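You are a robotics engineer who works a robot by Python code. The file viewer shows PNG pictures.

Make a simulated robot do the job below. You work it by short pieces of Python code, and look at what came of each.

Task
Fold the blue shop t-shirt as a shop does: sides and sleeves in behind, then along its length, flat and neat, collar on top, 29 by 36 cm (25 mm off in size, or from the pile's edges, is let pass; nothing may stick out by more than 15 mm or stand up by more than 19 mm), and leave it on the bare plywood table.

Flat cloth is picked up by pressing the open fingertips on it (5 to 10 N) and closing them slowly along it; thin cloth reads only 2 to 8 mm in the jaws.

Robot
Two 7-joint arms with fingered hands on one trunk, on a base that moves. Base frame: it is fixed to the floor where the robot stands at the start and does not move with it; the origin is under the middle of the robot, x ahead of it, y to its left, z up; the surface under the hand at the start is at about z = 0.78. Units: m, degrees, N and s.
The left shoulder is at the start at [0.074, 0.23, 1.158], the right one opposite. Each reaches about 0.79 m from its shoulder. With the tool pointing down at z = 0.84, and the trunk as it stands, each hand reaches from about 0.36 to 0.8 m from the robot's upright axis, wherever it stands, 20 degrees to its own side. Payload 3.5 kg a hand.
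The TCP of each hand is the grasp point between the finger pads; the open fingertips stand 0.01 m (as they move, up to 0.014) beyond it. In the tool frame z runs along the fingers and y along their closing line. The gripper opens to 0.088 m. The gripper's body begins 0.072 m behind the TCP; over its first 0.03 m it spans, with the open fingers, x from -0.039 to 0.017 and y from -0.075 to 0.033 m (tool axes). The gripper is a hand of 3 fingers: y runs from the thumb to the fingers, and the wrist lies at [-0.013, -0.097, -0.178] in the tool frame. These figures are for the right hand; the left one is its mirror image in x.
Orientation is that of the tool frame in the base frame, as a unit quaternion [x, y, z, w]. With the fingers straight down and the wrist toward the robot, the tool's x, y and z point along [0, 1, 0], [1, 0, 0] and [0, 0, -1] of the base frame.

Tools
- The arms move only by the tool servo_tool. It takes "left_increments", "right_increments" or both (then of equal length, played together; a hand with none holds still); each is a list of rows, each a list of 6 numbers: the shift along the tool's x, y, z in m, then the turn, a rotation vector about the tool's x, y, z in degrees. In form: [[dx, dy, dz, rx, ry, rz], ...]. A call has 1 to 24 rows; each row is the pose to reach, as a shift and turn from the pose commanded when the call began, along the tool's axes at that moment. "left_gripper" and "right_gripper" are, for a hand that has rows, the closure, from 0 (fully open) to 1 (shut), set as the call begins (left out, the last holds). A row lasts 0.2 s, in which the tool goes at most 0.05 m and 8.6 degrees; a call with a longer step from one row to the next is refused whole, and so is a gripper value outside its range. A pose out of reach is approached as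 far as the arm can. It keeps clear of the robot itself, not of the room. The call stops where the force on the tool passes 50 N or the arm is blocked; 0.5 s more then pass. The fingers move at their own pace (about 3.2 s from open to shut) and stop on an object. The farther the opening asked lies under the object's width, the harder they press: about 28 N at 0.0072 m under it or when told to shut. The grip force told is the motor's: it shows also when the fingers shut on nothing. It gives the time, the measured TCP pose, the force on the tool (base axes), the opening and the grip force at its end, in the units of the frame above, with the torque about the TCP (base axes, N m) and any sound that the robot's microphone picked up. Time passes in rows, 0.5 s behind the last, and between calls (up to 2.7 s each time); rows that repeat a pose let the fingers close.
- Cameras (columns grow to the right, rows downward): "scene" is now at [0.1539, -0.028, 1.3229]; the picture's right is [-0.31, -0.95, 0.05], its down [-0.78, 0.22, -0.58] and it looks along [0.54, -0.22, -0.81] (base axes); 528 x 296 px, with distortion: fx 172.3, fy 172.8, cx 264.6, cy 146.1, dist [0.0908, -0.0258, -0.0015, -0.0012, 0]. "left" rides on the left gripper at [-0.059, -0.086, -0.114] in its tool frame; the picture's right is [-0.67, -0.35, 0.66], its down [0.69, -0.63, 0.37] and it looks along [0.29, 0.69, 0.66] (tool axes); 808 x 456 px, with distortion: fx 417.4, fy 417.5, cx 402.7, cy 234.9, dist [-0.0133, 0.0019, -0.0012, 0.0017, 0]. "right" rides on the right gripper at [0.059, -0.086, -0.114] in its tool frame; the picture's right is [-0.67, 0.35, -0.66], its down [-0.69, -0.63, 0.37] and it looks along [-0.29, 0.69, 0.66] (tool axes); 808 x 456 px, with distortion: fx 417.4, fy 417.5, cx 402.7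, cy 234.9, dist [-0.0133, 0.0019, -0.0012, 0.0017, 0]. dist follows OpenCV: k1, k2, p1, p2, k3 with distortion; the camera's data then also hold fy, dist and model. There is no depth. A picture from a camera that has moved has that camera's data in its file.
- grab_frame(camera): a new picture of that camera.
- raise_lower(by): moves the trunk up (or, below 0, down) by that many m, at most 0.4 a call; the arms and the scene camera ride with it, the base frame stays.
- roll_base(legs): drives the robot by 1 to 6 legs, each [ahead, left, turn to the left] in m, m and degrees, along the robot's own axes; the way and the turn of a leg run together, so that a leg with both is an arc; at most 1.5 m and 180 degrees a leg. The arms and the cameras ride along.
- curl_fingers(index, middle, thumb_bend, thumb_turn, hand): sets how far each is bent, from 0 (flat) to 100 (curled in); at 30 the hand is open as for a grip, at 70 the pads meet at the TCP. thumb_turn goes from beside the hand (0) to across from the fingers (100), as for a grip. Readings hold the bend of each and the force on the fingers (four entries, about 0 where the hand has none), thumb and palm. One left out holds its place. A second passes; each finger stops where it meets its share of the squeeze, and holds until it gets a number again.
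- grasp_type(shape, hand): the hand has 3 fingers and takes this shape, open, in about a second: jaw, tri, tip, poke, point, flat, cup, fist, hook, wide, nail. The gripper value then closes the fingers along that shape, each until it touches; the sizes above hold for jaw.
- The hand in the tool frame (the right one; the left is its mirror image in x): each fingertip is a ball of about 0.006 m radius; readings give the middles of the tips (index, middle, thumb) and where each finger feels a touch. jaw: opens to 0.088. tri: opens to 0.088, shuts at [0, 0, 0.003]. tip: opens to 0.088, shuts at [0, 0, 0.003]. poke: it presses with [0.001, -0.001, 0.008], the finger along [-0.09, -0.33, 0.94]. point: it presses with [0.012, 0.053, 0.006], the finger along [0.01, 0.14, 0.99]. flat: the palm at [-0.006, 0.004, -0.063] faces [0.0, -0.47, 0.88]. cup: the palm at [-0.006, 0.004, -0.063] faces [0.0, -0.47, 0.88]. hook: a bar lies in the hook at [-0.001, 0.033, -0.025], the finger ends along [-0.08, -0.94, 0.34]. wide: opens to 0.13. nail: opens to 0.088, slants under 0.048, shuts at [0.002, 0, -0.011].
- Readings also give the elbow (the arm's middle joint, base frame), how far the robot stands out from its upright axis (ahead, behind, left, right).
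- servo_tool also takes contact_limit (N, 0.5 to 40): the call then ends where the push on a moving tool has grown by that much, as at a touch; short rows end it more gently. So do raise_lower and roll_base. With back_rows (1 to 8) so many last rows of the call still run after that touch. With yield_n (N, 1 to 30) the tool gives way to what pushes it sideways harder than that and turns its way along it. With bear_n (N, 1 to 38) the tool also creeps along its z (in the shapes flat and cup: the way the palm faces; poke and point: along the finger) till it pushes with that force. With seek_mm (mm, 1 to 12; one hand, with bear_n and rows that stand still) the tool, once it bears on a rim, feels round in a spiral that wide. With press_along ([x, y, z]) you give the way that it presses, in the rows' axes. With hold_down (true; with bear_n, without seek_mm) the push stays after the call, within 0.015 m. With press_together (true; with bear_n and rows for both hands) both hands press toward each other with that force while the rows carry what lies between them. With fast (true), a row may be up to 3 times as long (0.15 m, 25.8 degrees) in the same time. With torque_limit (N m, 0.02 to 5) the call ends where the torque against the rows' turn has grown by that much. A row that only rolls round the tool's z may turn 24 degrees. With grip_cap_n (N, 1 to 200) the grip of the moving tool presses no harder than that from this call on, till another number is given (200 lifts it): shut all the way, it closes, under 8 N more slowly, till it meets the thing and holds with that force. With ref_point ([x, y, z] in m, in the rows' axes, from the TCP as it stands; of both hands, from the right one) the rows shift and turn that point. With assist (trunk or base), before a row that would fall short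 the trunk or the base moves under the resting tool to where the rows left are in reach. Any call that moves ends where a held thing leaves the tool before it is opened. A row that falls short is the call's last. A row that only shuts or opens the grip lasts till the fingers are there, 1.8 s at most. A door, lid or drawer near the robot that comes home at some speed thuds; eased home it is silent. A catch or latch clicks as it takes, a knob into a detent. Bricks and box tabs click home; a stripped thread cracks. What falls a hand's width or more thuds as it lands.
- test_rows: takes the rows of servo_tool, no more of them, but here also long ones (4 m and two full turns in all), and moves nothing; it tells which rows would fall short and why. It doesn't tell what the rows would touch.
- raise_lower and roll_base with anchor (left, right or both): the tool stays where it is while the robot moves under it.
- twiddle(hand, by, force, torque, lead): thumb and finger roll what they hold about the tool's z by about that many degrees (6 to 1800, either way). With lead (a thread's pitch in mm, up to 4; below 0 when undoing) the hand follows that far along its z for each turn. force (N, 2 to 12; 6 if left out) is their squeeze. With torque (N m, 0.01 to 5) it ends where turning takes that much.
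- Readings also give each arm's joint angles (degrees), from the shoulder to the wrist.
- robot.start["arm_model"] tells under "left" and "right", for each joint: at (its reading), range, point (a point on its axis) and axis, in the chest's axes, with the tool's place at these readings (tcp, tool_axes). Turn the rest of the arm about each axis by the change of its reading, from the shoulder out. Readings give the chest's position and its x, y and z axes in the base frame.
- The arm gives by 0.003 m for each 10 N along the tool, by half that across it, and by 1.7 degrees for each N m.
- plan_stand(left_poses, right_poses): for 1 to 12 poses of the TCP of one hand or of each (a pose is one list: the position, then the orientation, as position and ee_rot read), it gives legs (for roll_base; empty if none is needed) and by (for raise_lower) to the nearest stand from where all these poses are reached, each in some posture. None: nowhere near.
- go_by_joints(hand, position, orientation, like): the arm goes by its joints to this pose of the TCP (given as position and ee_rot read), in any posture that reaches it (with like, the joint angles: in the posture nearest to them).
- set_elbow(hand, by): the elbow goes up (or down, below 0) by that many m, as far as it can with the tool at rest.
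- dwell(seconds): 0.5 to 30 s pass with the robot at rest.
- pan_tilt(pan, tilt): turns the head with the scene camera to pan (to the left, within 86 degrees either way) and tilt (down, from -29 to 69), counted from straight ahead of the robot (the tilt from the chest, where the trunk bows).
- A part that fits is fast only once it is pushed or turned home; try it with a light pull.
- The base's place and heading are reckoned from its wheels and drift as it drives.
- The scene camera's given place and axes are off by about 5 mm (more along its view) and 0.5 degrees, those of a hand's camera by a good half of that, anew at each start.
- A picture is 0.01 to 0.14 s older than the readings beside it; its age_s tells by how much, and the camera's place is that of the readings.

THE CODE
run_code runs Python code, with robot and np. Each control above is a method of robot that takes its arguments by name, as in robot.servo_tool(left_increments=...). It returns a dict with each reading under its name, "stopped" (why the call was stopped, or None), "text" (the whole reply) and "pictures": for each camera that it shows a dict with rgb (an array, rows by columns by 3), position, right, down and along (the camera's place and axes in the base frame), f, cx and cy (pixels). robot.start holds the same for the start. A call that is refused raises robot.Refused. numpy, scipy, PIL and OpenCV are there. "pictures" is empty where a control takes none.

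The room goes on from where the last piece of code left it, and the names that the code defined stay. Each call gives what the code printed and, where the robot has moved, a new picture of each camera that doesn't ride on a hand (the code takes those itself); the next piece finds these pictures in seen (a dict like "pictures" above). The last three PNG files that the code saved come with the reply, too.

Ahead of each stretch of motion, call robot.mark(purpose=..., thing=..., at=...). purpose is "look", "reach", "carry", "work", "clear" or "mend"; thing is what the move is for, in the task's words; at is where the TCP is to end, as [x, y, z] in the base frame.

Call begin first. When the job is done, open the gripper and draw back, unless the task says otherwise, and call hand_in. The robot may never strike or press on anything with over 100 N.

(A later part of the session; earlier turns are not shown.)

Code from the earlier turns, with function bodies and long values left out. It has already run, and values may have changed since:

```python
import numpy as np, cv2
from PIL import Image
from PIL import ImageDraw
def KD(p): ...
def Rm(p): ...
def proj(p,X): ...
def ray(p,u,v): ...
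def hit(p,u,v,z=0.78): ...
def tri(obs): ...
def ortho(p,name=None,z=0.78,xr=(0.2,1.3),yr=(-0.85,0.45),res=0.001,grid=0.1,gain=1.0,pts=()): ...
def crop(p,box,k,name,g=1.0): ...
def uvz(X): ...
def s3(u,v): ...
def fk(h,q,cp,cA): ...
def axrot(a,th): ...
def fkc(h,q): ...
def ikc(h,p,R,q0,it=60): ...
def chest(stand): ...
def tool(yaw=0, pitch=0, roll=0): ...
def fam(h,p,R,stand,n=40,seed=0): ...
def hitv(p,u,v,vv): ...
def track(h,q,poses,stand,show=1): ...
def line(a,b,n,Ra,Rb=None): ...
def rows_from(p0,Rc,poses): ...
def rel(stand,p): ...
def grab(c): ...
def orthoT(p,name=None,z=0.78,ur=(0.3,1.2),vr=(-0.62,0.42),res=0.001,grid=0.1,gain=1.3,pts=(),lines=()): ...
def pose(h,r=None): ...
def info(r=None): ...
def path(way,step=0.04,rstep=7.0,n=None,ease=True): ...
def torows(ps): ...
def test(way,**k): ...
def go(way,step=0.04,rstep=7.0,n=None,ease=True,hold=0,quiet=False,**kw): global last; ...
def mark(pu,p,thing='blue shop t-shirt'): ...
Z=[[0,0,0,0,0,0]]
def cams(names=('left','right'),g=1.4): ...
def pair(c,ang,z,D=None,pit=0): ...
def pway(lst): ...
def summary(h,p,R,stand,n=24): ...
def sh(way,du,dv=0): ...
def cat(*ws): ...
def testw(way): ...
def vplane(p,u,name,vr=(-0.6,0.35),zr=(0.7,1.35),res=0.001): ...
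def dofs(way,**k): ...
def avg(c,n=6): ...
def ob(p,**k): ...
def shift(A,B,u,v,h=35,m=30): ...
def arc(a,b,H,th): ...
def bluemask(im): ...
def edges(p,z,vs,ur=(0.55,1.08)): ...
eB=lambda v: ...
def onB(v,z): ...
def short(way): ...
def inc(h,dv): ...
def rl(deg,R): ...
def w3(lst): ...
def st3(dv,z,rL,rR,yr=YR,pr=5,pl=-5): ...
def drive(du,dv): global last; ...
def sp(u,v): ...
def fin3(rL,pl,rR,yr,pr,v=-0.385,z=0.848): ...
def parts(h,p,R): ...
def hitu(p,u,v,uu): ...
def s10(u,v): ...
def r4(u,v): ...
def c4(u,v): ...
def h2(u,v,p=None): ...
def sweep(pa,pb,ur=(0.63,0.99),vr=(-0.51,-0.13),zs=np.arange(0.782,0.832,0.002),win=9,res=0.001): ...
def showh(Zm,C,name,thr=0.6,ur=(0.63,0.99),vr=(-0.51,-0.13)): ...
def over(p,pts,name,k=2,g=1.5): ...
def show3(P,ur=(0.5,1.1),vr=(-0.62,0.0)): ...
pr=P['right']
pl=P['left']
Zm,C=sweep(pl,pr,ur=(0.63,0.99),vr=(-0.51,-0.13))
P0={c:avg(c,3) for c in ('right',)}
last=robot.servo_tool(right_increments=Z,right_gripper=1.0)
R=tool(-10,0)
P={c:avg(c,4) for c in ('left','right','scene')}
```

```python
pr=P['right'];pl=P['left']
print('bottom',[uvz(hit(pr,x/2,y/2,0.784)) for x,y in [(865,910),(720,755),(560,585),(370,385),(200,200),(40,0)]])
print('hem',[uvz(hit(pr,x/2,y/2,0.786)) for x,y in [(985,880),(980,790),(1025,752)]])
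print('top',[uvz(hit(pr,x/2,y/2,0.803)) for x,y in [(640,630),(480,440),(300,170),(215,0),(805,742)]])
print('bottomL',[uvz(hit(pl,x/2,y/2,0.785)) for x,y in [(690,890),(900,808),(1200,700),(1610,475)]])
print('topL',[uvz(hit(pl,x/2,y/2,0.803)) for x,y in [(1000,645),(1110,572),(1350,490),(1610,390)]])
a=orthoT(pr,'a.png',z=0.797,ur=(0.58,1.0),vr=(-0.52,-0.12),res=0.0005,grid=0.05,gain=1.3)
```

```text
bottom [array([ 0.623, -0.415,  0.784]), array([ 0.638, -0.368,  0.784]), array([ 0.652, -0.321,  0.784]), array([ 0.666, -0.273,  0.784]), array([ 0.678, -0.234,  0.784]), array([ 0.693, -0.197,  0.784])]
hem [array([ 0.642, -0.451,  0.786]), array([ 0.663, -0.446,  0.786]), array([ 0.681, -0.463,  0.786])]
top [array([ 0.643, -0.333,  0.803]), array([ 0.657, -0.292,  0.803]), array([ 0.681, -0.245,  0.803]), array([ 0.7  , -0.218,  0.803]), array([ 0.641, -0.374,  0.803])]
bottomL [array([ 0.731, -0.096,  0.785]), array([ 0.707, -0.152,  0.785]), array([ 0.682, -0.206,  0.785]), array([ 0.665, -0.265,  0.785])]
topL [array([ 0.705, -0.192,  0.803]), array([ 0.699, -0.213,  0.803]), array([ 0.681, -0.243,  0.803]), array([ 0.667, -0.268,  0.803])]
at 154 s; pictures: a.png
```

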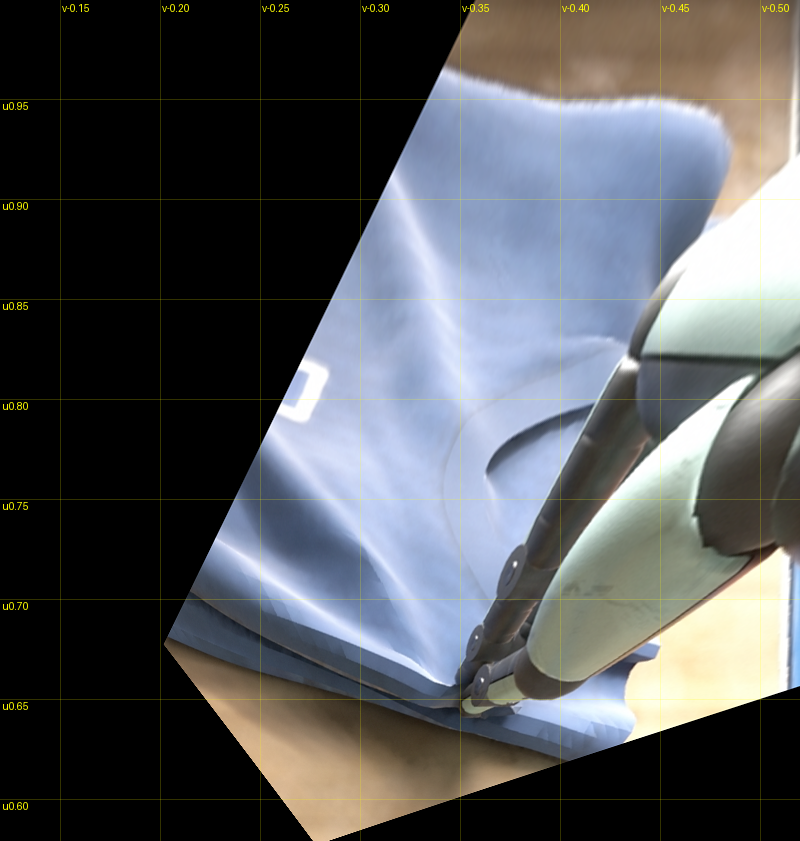

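```python
mark('mend',[0.652,-0.352,0.805])
RL=tool(-8);RR=tool(-10,0)
dofs({'left':[([0.726,-0.176,0.805],RL)],'right':[([0.652,-0.352,0.805],RR)]},step=0.006,quiet=True)
mark('clear',[0.645,-0.36,0.85])
rows=[[0,-0.002,0,0,0,0],[0,-0.004,0,0,0,0],[0,-0.006,-0.001,0,0,0],[0,-0.007,-0.003,0,0,0]]
last=robot.servo_tool(left_increments=rows,right_increments=rows,left_gripper=0.78,right_gripper=0.78);info()
w={'left':[([0.716,-0.174,0.835],RL),([0.70,-0.15,0.875],tool(-15,-5))],'right':[([0.643,-0.352,0.835],RR),([0.66,-0.44,0.875],tool(-10,-5))]}
dofs(w,step=0.025)
P={c:avg(c,5) for c in ('left','right','scene')};show3(P)
```

```text
t 157.2 stopped None base [ 0.213 -0.512] -0.5 chest z 1.1306
left [ 0.7196 -0.175   0.8079] ypr [-8.1  0.1 -0.1] F [ 2.  -0.8  0.3] w 0.0198 gf 0.2 [0.0, 0.1, 0.0, 0.0, 0.0, 0.1] el [ 0.448 -0.02   1.176] q [  86.   84. -110.  111.   42.  -32.   87.]
right [ 0.6454 -0.3508  0.8077] ypr [-10.2   0.1  -0.1] F [0.3 0.3 0.4] w 0.0204 gf 0.1 [0.0, 0.1, 0.0, 0.1, 0.0, 0.0] el [ 0.556 -0.603  1.122] q [ 104.   -4. -101.   76. -148.   94.  -86.]
t 159.2 stopped None base [ 0.213 -0.512] -0.5 chest z 1.1311
left [ 0.7    -0.1506  0.8755] ypr [-14.8  -5.4   0.2] F [ 0.9 -0.4  0.5] w 0.0196 gf 0.1 [0.0, 0.0, 0.0, 0.0, 0.0, 0.1] el [ 0.409 -0.011  1.224] q [ 105.   94. -121.  113.   81.  -32.   45.]
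right [ 0.6603 -0.4407  0.8748] ypr [-9.9 -5.   0.1] F [0.3 0.1 1. ] w 0.0202 gf 0.0 [0.0, 0.0, 0.1, 0.0, 0.1, 0.1] el [ 0.589 -0.703  1.18 ] q [ 108.   19.  -97.   99. -144.   94.  -89.]
at 159 s; pictures: scene, a.png, b.png, c.png
```

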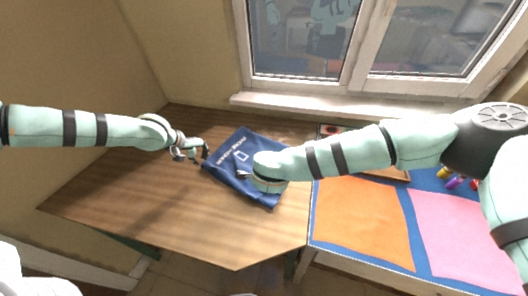

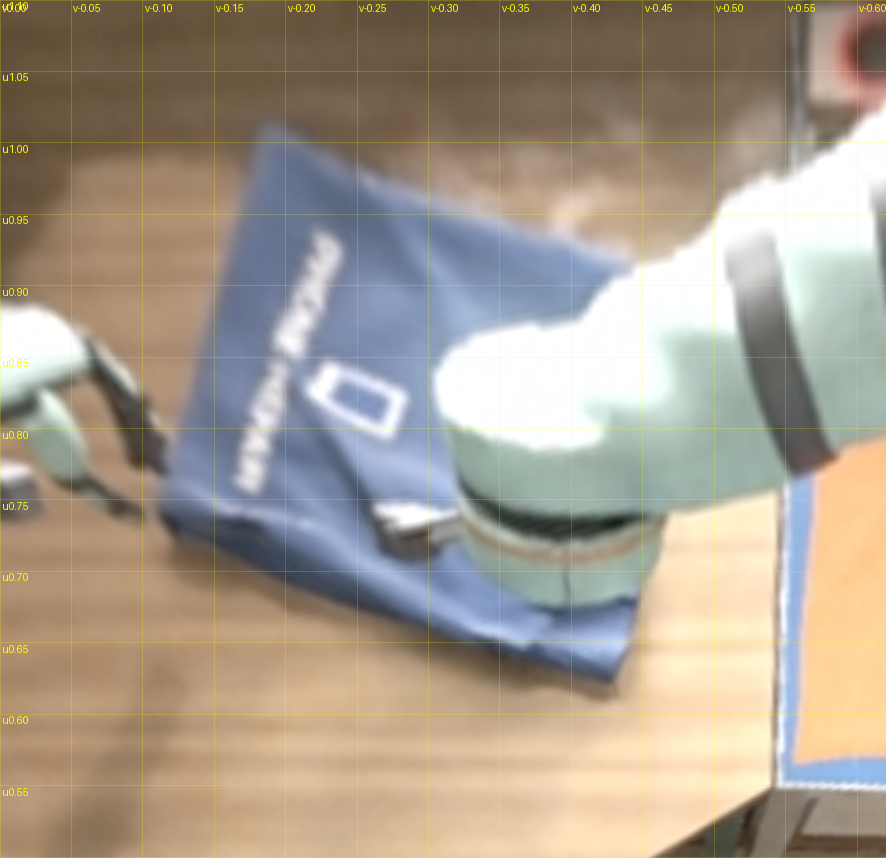

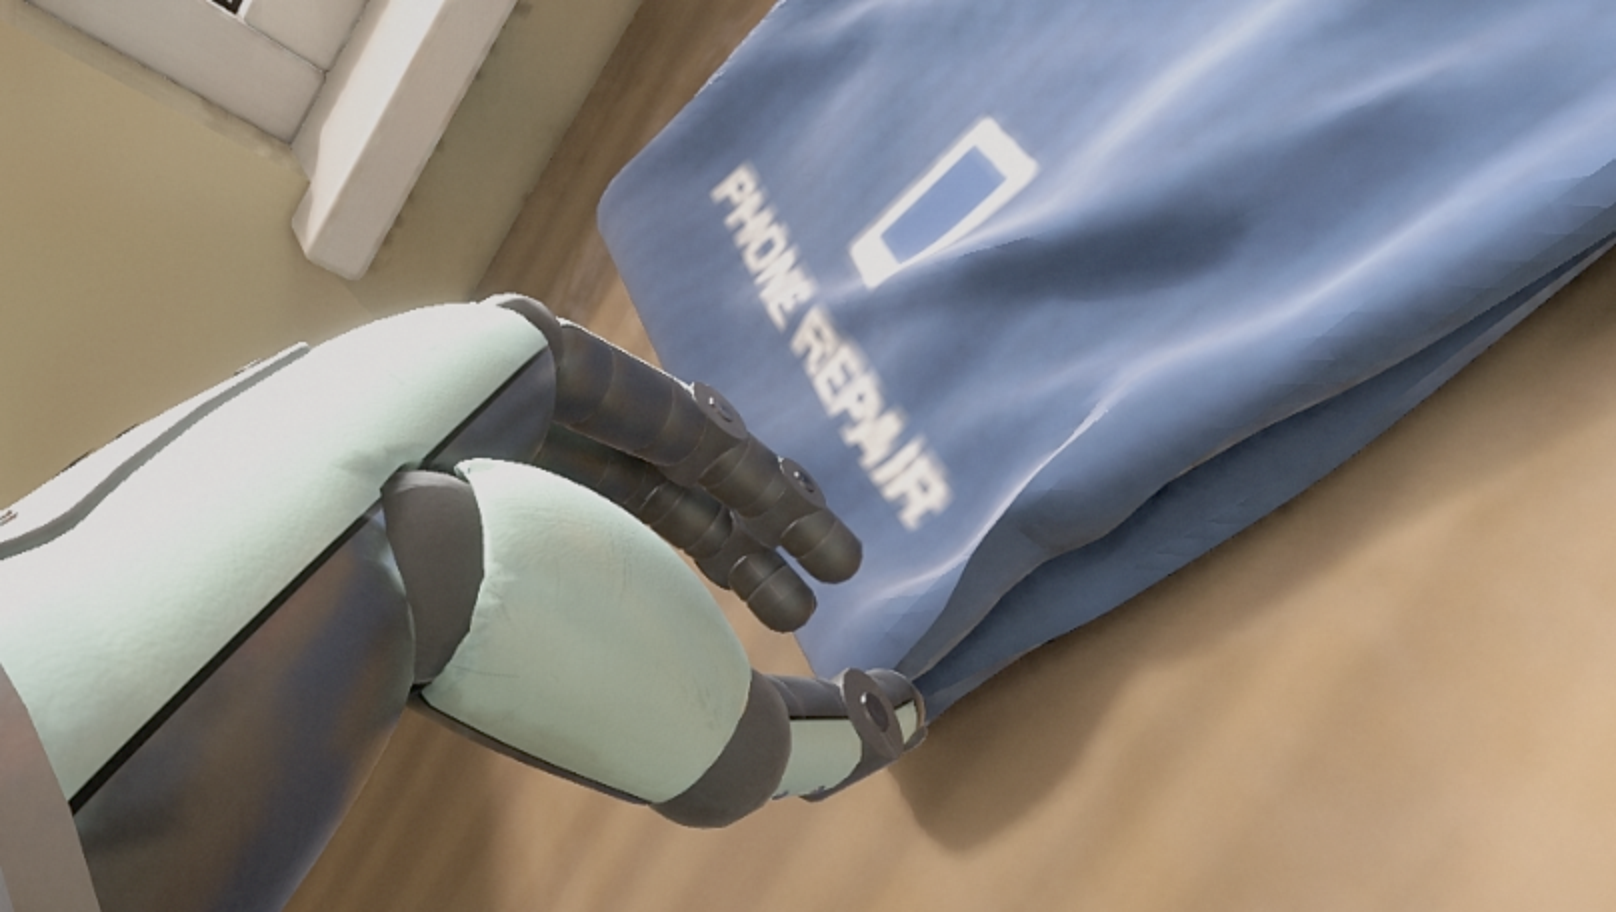

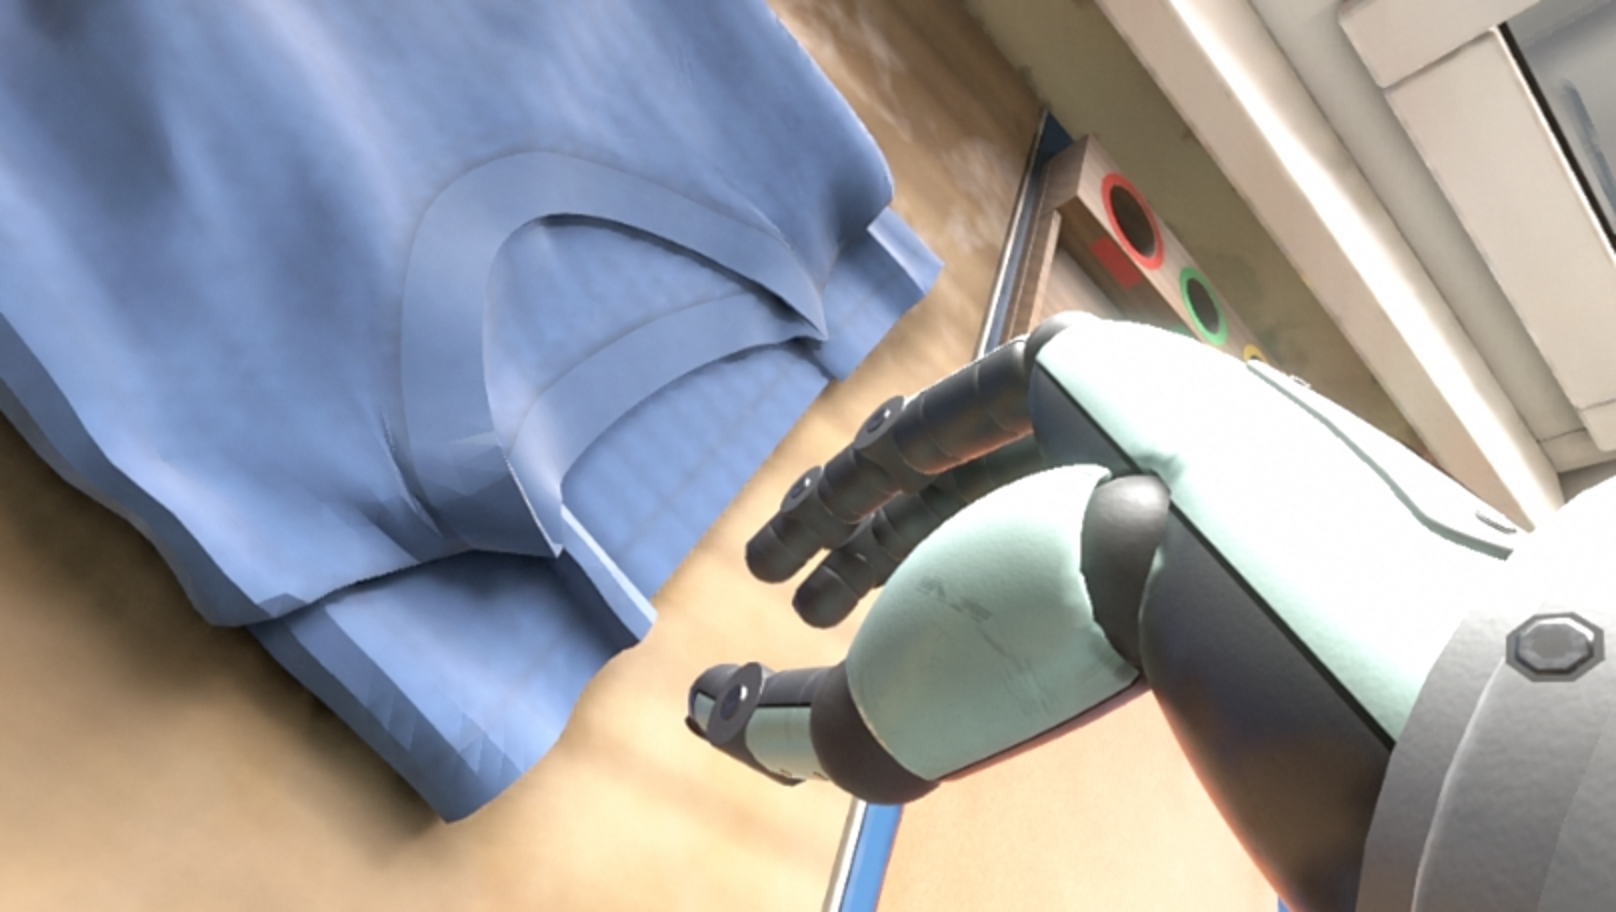

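```python
pr=P['right'];pl=P['left'];PA=P
orthoT(pr,'a.png',z=0.795,ur=(0.58,1.0),vr=(-0.54,-0.2),res=0.0005,grid=0.05,gain=1.2)
orthoT(pl,'b.png',z=0.80,ur=(0.6,1.06),vr=(-0.45,-0.05),res=0.0005,grid=0.05,gain=1.4)
for nm,(x,y,z) in dict(nh=(450,823,0.783),fh=(943,265,0.783),ncp=(558,557,0.80),fcp=(827,340,0.795),fs=(892,200,0.803),ns=(215,625,0.798),flap=(655,612,0.79),hemc=(740,495,0.782)).items():
    print(nm,uvz(hit(pr,x/2,y/2,z)))
```

```text
nh [ 0.621 -0.429  0.783]
fh [ 0.915 -0.515  0.783]
ncp [ 0.682 -0.417  0.8  ]
fcp [ 0.812 -0.467  0.795]
fs [ 0.892 -0.467  0.803]
ns [ 0.634 -0.365  0.798]
flap [ 0.688 -0.451  0.79 ]
hemc [ 0.742 -0.465  0.782]
at 159 s; pictures: a.png, b.png
```

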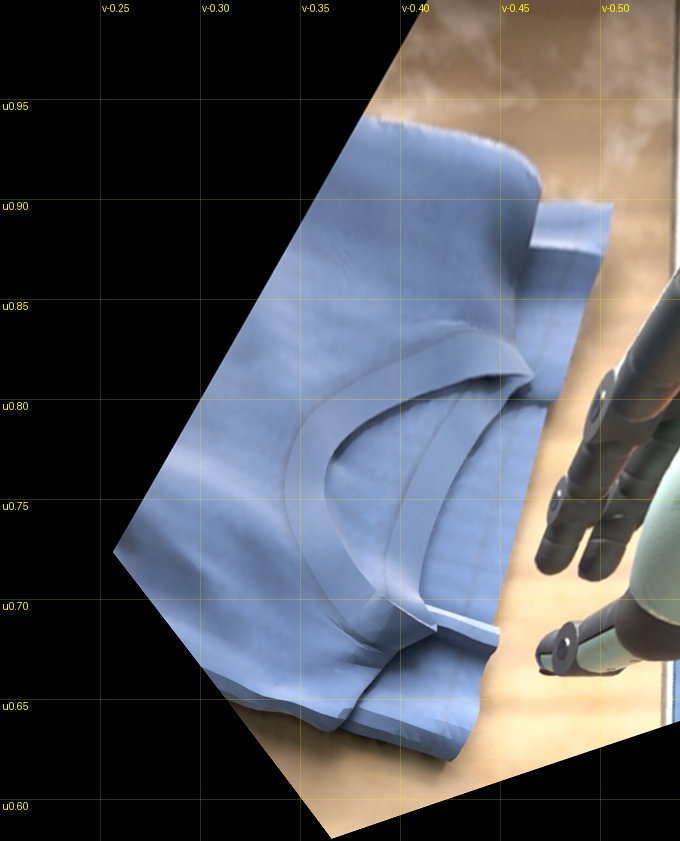

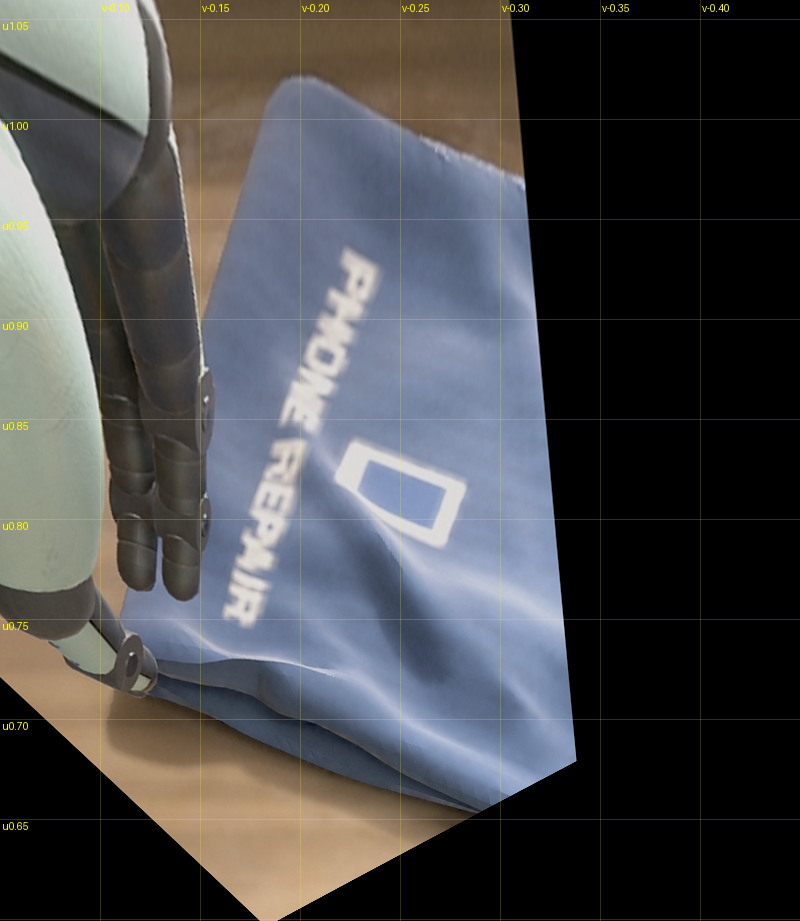

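```python
mark('look',[0.65,-0.50,0.915])
w={'left':[([0.67,-0.195,0.895],tool(-15,-5))],'right':[([0.655,-0.49,0.915],rl(30,tool(5,-15)))]}
print(short(w))
print(parts('left',*w['left'][0]),parts('right',*w['right'][0]))
```

```text
every row is in reach
{'cam': [0.582, -0.232, 1.016], 'wrist': [0.595, -0.161, 1.081], 'j6': [0.567, -0.154, 1.127], 'knuck': [0.718, -0.229, 0.95], 'knuck2': [0.668, -0.154, 0.986], 'th': [0.641, -0.187, 0.895], 'fi': [0.701, -0.194, 0.889]} {'cam': [0.596, -0.509, 1.057], 'wrist': [0.609, -0.603, 1.077], 'j6': [0.588, -0.63, 1.12], 'knuck': [0.717, -0.49, 0.967], 'knuck2': [0.662, -0.569, 0.976], 'th': [0.625, -0.495, 0.918], 'fi': [0.684, -0.49, 0.903]}
at 159 s; pictures: scene
```

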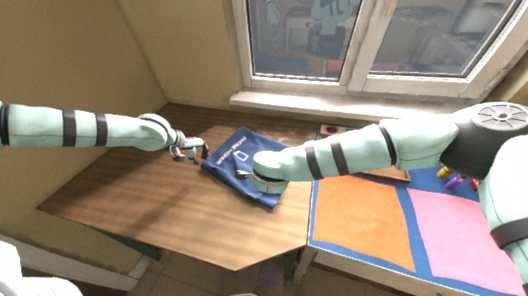

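```python
dofs(w,step=0.03)
PB={c:avg(c,8) for c in ('left','right','scene')};show3(PB)
```

```text
t 161.4 stopped None base [ 0.213 -0.512] -0.5 chest z 1.1308
left [ 0.6702 -0.1944  0.8942] ypr [-14.8  -4.8   0.1] F [2.  0.1 0. ] w 0.0196 gf 0.0 [0.1, 0.0, 0.1, 0.1, 0.0, 0.0] el [ 0.398 -0.007  1.227] q [ 106.   96. -118.  125.   72.  -40.   62.]
right [ 0.6558 -0.4897  0.9154] ypr [ 12.  -10.4  30.5] F [-0.4  3.   0.7] w 0.0202 gf 0.0 [0.1, 0.0, 0.0, 0.1, 0.0, 0.1] el [ 0.563 -0.883  1.133] q [  88.   49.  -81.  118. -139.   58.  -96.]
at 161 s; pictures: scene, a.png, b.png, c.png
```

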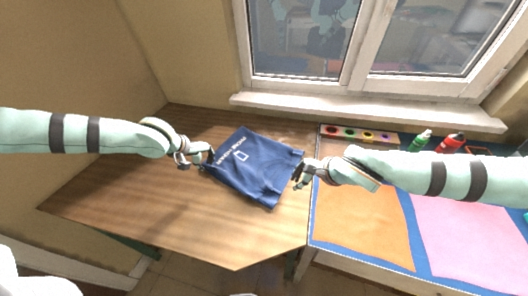

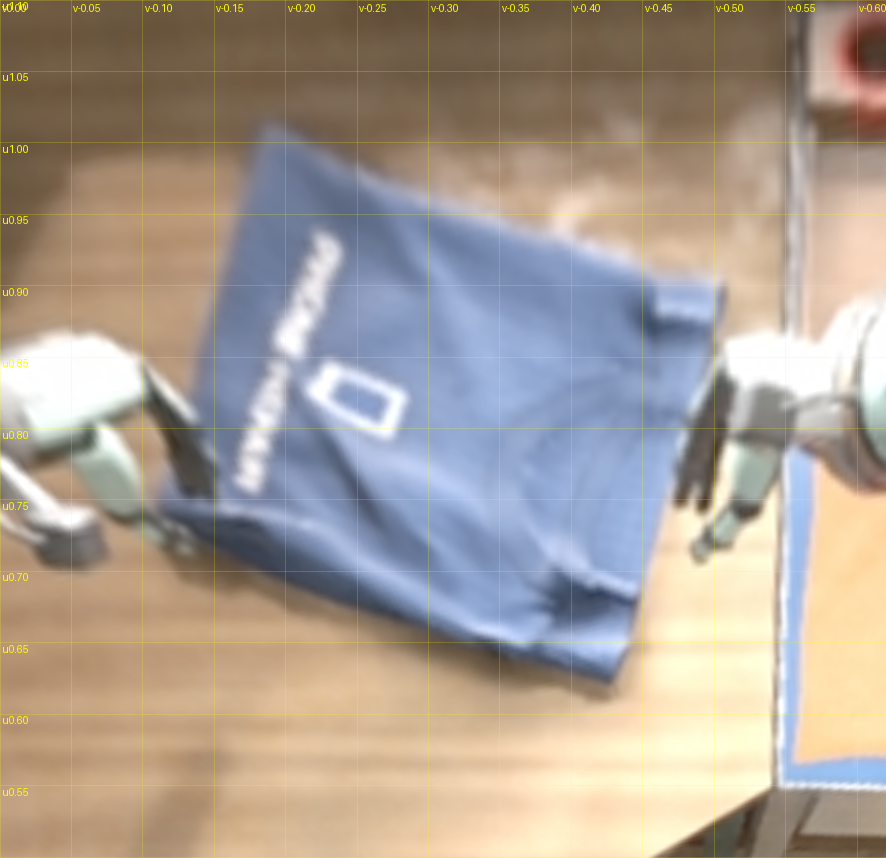

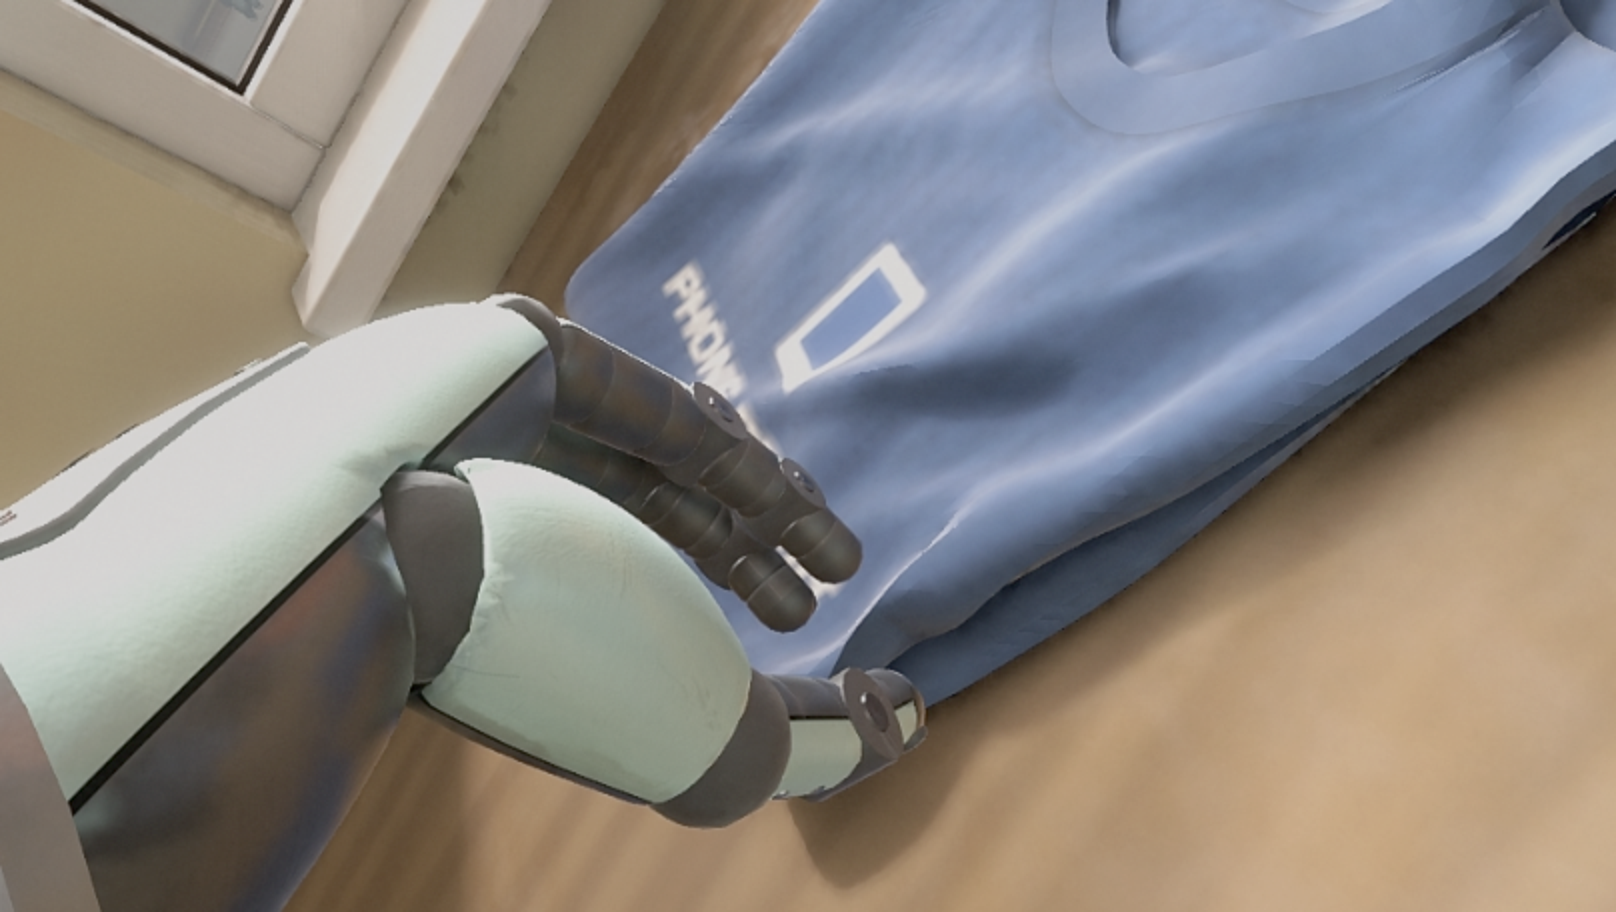

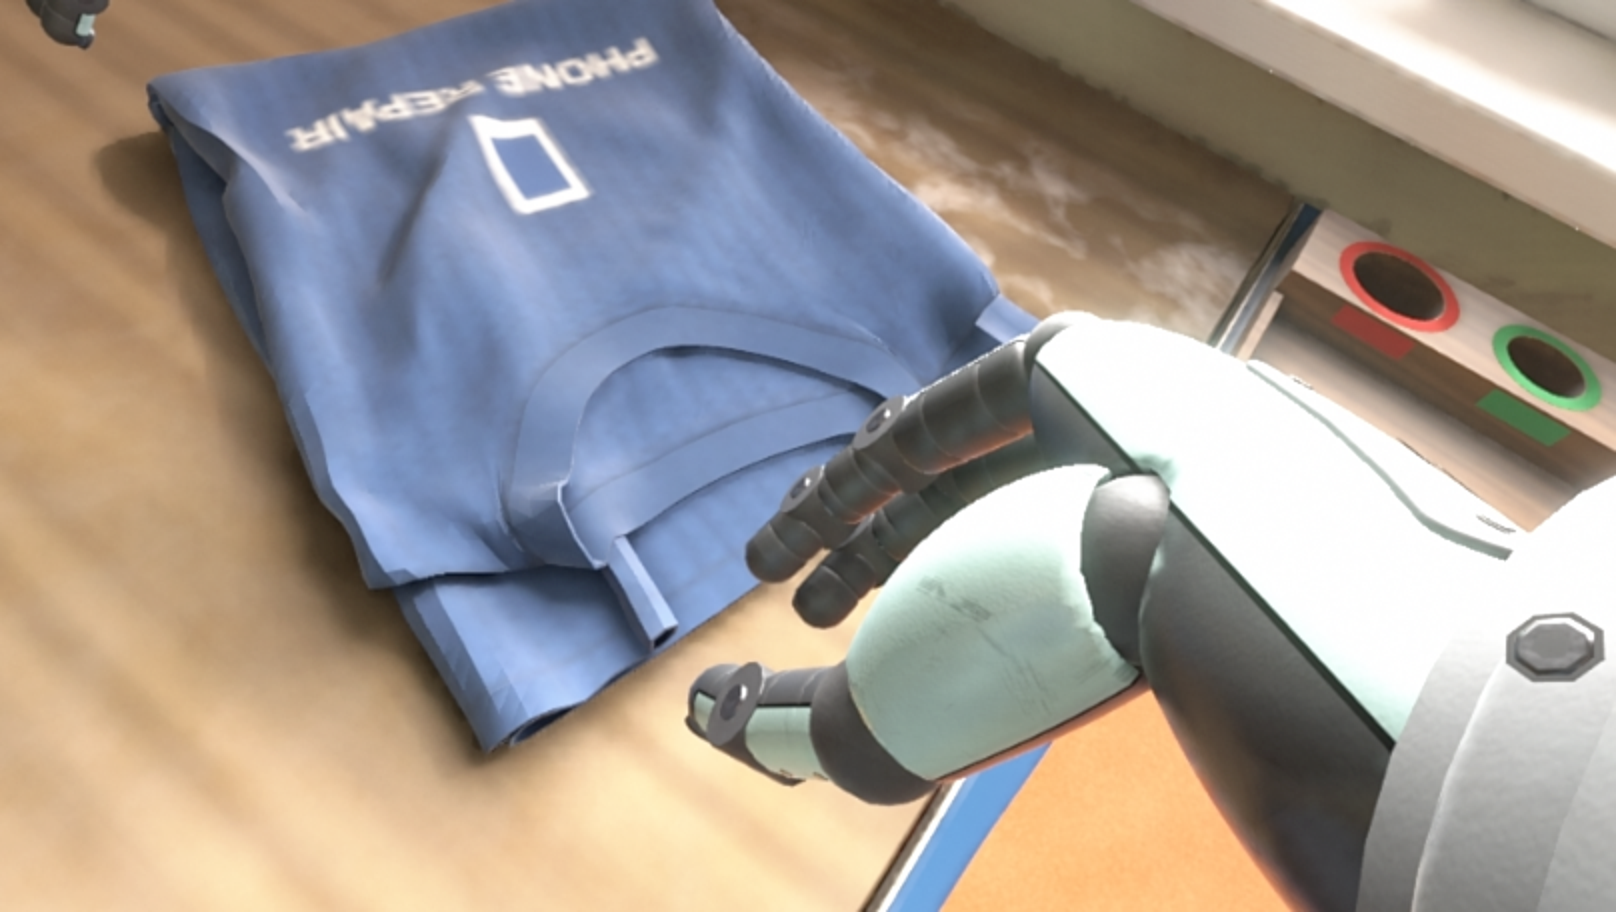

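```python
UR=(0.60,1.04);VR=(-0.53,-0.08)
def msweep(pairs,ur=UR,vr=VR,zs=np.arange(0.780,0.832,0.0015),win=7,res=0.001,hp=5):
    tot=None
    cache={}
    sc=[]
    for z in zs:
        ims={}
        for pr_ in pairs:
            for p in pr_:
                if id(p) in ims: continue
                o=orthoT(p,None,z=z,ur=ur,vr=vr,res=res,gain=1).astype(np.float32)
                m=((o[...,2]>o[...,0]*1.05)|(o.min(-1)>150))&(o.sum(-1)>30)
                valid=cv2.erode((o.sum(-1)>5).astype(np.uint8),np.ones((9,9)))>0
                g=np.log(o.sum(-1)+5)
                ims[id(p)]=((cv2.GaussianBlur(g,(0,0),1.0)-cv2.GaussianBlur(g,(0,0),hp))*valid,valid)
        G=lambda x:cv2.GaussianBlur(x,(0,0),win)
        s=0;wt=0
        for pa,pb in pairs:
            a,va=ims[id(pa)];b,vb=ims[id(pb)];v=(va&vb).astype(np.float32)
            c=G(a*b*v)/np.sqrt(G(a*a*v)*G(b*b*v)+1e-12);ok=(G(v)>0.8)
            s=s+c*ok;wt=wt+ok
        sc.append(s/np.maximum(wt,1))
    sc=np.array(sc);return zs[sc.argmax(0)],sc.max(0)
def showh2(Zm,C,name,thr=0.5,ur=UR,vr=VR,k=2,bg=None):
    im=cv2.applyColorMap(np.clip((Zm-0.782)/0.04*255,0,255).astype(np.uint8),cv2.COLORMAP_JET)[...,::-1].copy();im[C<thr]=40
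    if bg is not None: im=(0.55*im+0.45*bg).astype(np.uint8)
    I=Image.fromarray(im).resize((im.shape[1]*k,im.shape[0]*k),Image.NEAREST);D=ImageDraw.Draw(I)
    for i in range(10,im.shape[0],12):
        for j in range(10,im.shape[1],12):
            if C[i,j]>=thr: D.text((j*k-6,i*k-5),f'{(Zm[i,j]-0.78)*1000:.0f}',fill=(0,0,0))
    for x in np.arange(np.ceil(ur[0]/.05)*.05,ur[1],0.05): D.text((0,(ur[1]-x)*1000*k),f'u{x:.2f}',fill=(255,255,255))
    for y in np.arange(np.ceil(vr[0]/.05)*.05,vr[1],0.05): D.text(((vr[1]-y)*1000*k,0),f'{y:.2f}',fill=(255,255,255))
    I.save(name)
Zl,Cl=msweep([(PA['left'],PB['left'])]);showh2(Zl,Cl,'a.png')
Zr,Cr=msweep([(PA['right'],PB['right'])]);showh2(Zr,Cr,'b.png')
Zx,Cx=msweep([(PB['left'],PB['right'])]);showh2(Zx,Cx,'c.png')
```

```text
at 161 s; pictures: a.png, b.png, c.png
```

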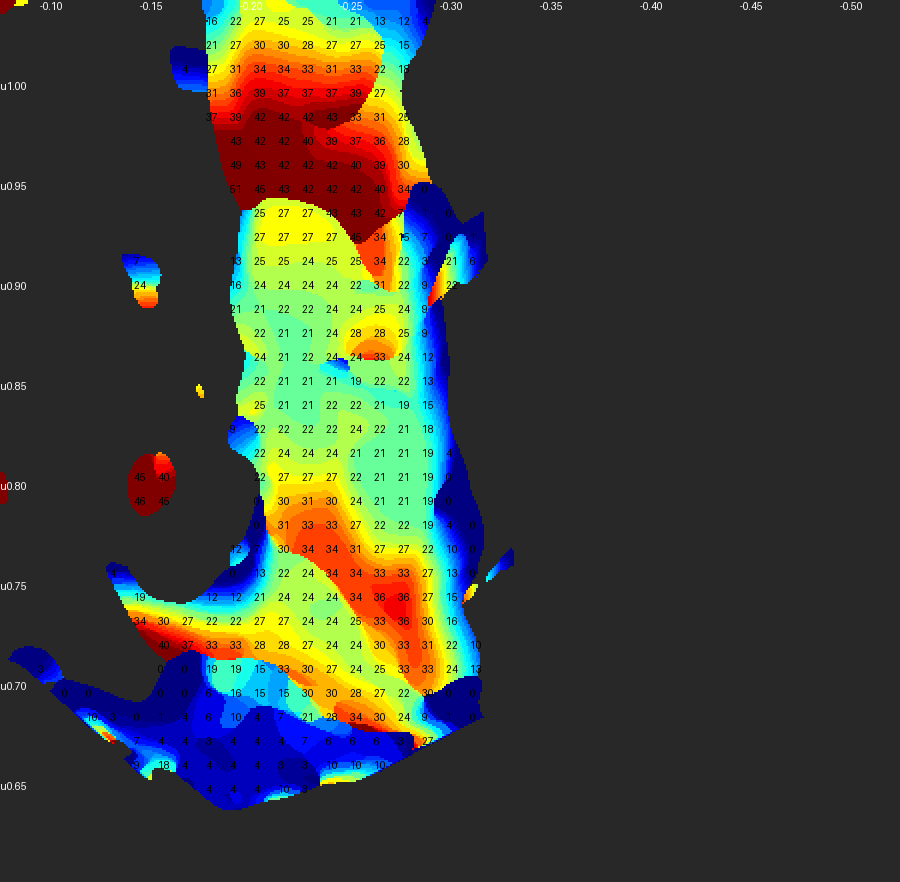

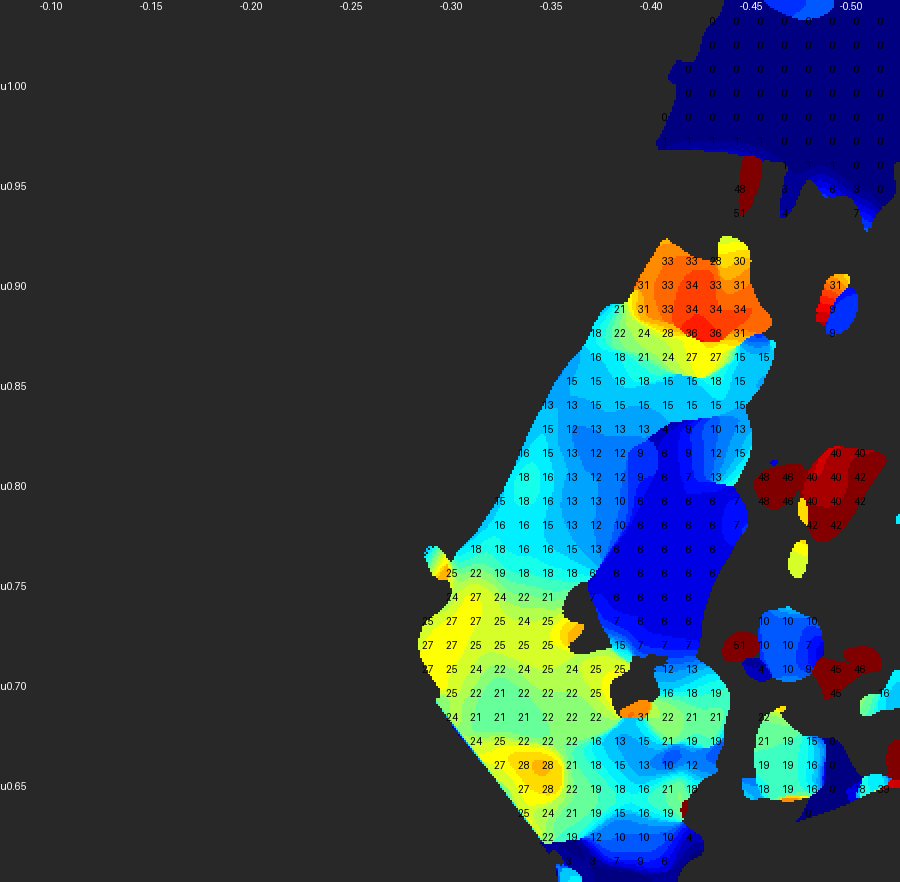

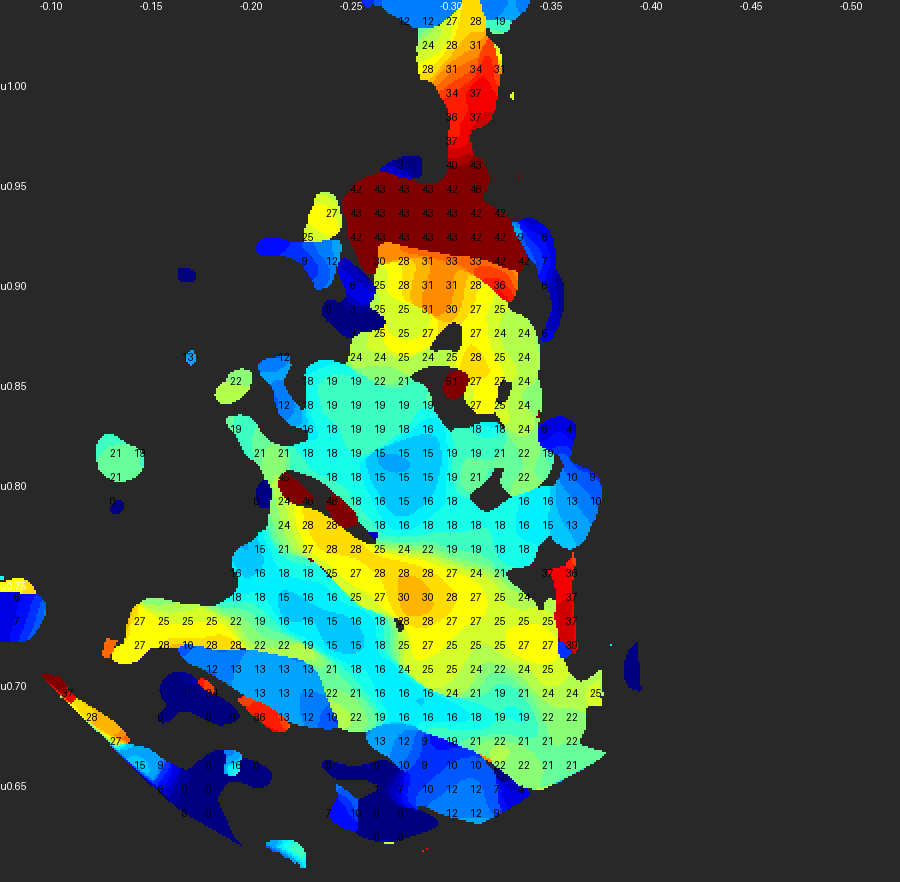

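```python
for yaw in (45,60,70):
    for pit in (0,10):
        w={'right':[([0.74,-0.49,0.91],tool(yaw/2,0)),([0.82,-0.46,0.90],tool(yaw,pit)),([0.885,-0.42,0.86],tool(yaw,pit)),([0.885,-0.42,0.797],tool(yaw,pit)),([0.905,-0.35,0.83],tool(yaw,pit)),([0.905,-0.35,0.797],tool(yaw,pit))]}
        print('R',yaw,pit,short(w))
for yaw in (-100,-80,-50,60):
    w={'left':[([0.70,-0.18,0.87],tool(yaw/2,0)),([0.725,-0.17,0.84],tool(yaw,0)),([0.725,-0.17,0.797],tool(yaw,0))]}
    print('L',yaw,short(w))
```

```text
R 45 0 right hand would fall short: row 3, 4, 5, 6 (row 3: joint 7 at its end (1 is at the shoulder); short by 0.066 m and 1.0 degrees
R 45 10 right hand would fall short: row 5, 6 (row 5: joint 3, 5 at its end (1 is at the shoulder); short by 0.078 m and 0.0 degrees
R 60 0 right hand would fall short: row 3, 4, 5, 6 (row 3: joint 3 at its end (1 is at the shoulder); short by 0.023 m and 0.0 degrees
R 60 10 right hand would fall short: row 4, 5, 6 (row 4: joint 3 at its end (1 is at the shoulder); short by 0.061 m and 0.0 degrees
R 70 0 right hand would fall short: row 3, 4, 5, 6 (row 3: joint 3 at its end (1 is at the shoulder); short by 0.037 m and 0.0 degrees
R 70 10 right hand would fall short: row 3, 4, 5, 6 (row 3: joint 3 at its end (1 is at the shoulder); short by 0.021 m and 0.0 degrees
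L -100 every row is in reach
L -80 every row is in reach
L -50 every row is in reach
L 60 every row is in reach
at 161 s; pictures: scene
```

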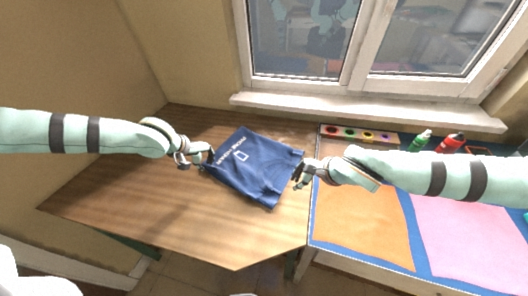

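```python
def shw(w,d): return {h:[(np.array(p)-[d[0],d[1],0],R) for p,R in v] for h,v in w.items()}
for d in [(0.045,0.15),(0.045,0.2)]:
  print(d)
  for yaw,pit,ro in [(70,0,-15),(70,0,-25),(55,5,-15),(40,10,-10),(-10,20,0),(10,20,0)]:
    R=tool(yaw,pit,ro)
    w={'right':[([0.78,-0.40,0.90],tool(yaw/2,0)),([0.885,-0.42,0.86],R),([0.885,-0.42,0.797],R),([0.905,-0.35,0.83],R),([0.905,-0.35,0.797],R),([0.93,-0.29,0.797],R),([0.97,-0.21,0.797],R)]}
    print('R',yaw,pit,ro,short(shw(w,d)))
  for yaw,pit,ro in [(-100,0,15),(-100,0,30),(-70,10,20),(-20,25,0),(-20,35,0)]:
    R=tool(yaw,pit,ro)
    w={'left':[([0.80,-0.12,0.90],tool(yaw/2,0)),([0.96,-0.21,0.86],R),([0.97,-0.21,0.797],R),([0.94,-0.27,0.83],R),([0.94,-0.27,0.797],R)]}
    print('L',yaw,pit,ro,short(shw(w,d)))
```

```text
(0.045, 0.15)
R 70 0 -15 right hand would fall short: row 6, 7 (row 6: joint 3 at its end (1 is at the shoulder); short by 0.012 m and 0.0 degrees
R 70 0 -25 right hand would fall short: row 7 (row 7: joint 3, 5 at its end (1 is at the shoulder); short by 0.092 m and 1.0 degrees
R 55 5 -15 right hand would fall short: row 6, 7 (row 6: joint 3, 5 at its end (1 is at the shoulder); short by 0.012 m and 1.0 degrees
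R 40 10 -10 right hand would fall short: row 7 (row 7: joint 7 at its end (1 is at the shoulder); short by 0.068 m and 0.0 degrees
R -10 20 0 right hand would fall short: row 7 (row 7: the arm is stretched; short by 0.083 m and 0.0 degrees; no clear posture reaches the last pose from here; it does with the base 0.1 m ahead and 0.0 to the left and the trunk moved by -0.15
R 10 20 0 right hand would fall short: row 2, 3, 4, 7 (row 2: joint 5 at its end (1 is at the shoulder); short by 0.025 m and 5.0 degrees
L -100 0 15 left hand would fall short: row 2, 3, 4, 5 (row 2: the arm is stretched; short by 0.017 m and 5.0 degrees
L -100 0 30 left hand would fall short: row 3 (row 3: the arm is stretched; short by 0.009 m and 0.0 degrees
L -70 10 20 every row is in reach
L -20 25 0 every row is in reach
L -20 35 0 every row is in reach
(0.045, 0.2)
R 70 0 -15 right hand would fall short: row 7 (row 7: joint 3 at its end (1 is at the shoulder); short by 0.076 m and 0.0 degrees
R 70 0 -25 right hand would fall short: row 7 (row 7: joint 3, 5 at its end (1 is at the shoulder); short by 0.057 m and 0.0 degrees
R 55 5 -15 right hand would fall short: row 7 (row 7: joint 3, 5 at its end (1 is at the shoulder); short by 0.065 m and 0.0 degrees
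R 40 10 -10 right hand would fall short: row 7 (row 7: joint 7 at its end (1 is at the shoulder); short by 0.044 m and 0.0 degrees
R -10 20 0 right hand would fall short: row 7 (row 7: the arm is stretched; short by 0.049 m and 0.0 degrees
R 10 20 0 right hand would fall short: row 2, 3, 4, 5, 6, 7 (row 2: joint 5 at its end (1 is at the shoulder); short by 0.042 m and 8.0 degrees
L -100 0 15 left hand would fall short: row 2, 3, 4, 5 (row 2: the arm is stretched; short by 0.017 m and 5.0 degrees
L -100 0 30 left hand would fall short: row 3 (row 3: the arm is stretched; short by 0.009 m and 0.0 degrees
L -70 10 20 every row is in reach
L -20 25 0 every row is in reach
L -20 35 0 every row is in reach
at 161 s; pictures: scene
```

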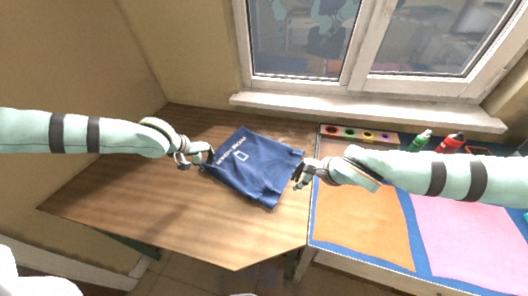

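```python
mark('reach',[0.82,-0.43,0.89])
drive(0.043,0.15)
PC={c:avg(c,6) for c in ('left','right','scene')}
w={'left':[([0.85,-0.13,0.89],tool(-55,8,10))],'right':[([0.81,-0.44,0.89],tool(55,0,0))]}
print(short(w)); print(parts('left',*w['left'][0]),parts('right',*w['right'][0]))
show3(PC)
```

```text
t 163.4 stopped None base [ 0.258 -0.361] -1.2 chest z 1.1308
left [ 0.7131 -0.0435  0.8946] ypr [-15.6  -4.8  -0.2] F [ 0.4 -0.3 -0.4] w 0.0196 gf 0.0 [0.1, 0.0, 0.1, 0.0, 0.1, 0.0] el [0.441 0.145 1.227] q [ 106.   96. -118.  125.   73.  -40.   60.]
right [ 0.6976 -0.339   0.9154] ypr [ 11.6 -10.4  30.5] F [-0.8  3.5  2.6] w 0.0202 gf 0.0 [0.0, 0.1, 0.0, 0.1, 0.1, 0.0] el [ 0.603 -0.732  1.133] q [  88.   49.  -81.  118. -139.   58.  -96.]
every row is in reach
{'cam': [0.729, -0.093, 0.979], 'wrist': [0.766, -0.041, 1.052], 'j6': [0.737, -0.014, 1.091], 'knuck': [0.849, -0.181, 0.952], 'knuck2': [0.85, -0.09, 0.982], 'th': [0.834, -0.106, 0.883], 'fi': [0.875, -0.149, 0.893]} {'cam': [0.712, -0.477, 1.004], 'wrist': [0.765, -0.527, 1.068], 'j6': [0.746, -0.554, 1.112], 'knuck': [0.822, -0.388, 0.95], 'knuck2': [0.83, -0.479, 0.98], 'th': [0.793, -0.465, 0.887], 'fi': [0.835, -0.421, 0.887]}
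at 163 s; pictures: scene, a.png, b.png, c.png
```

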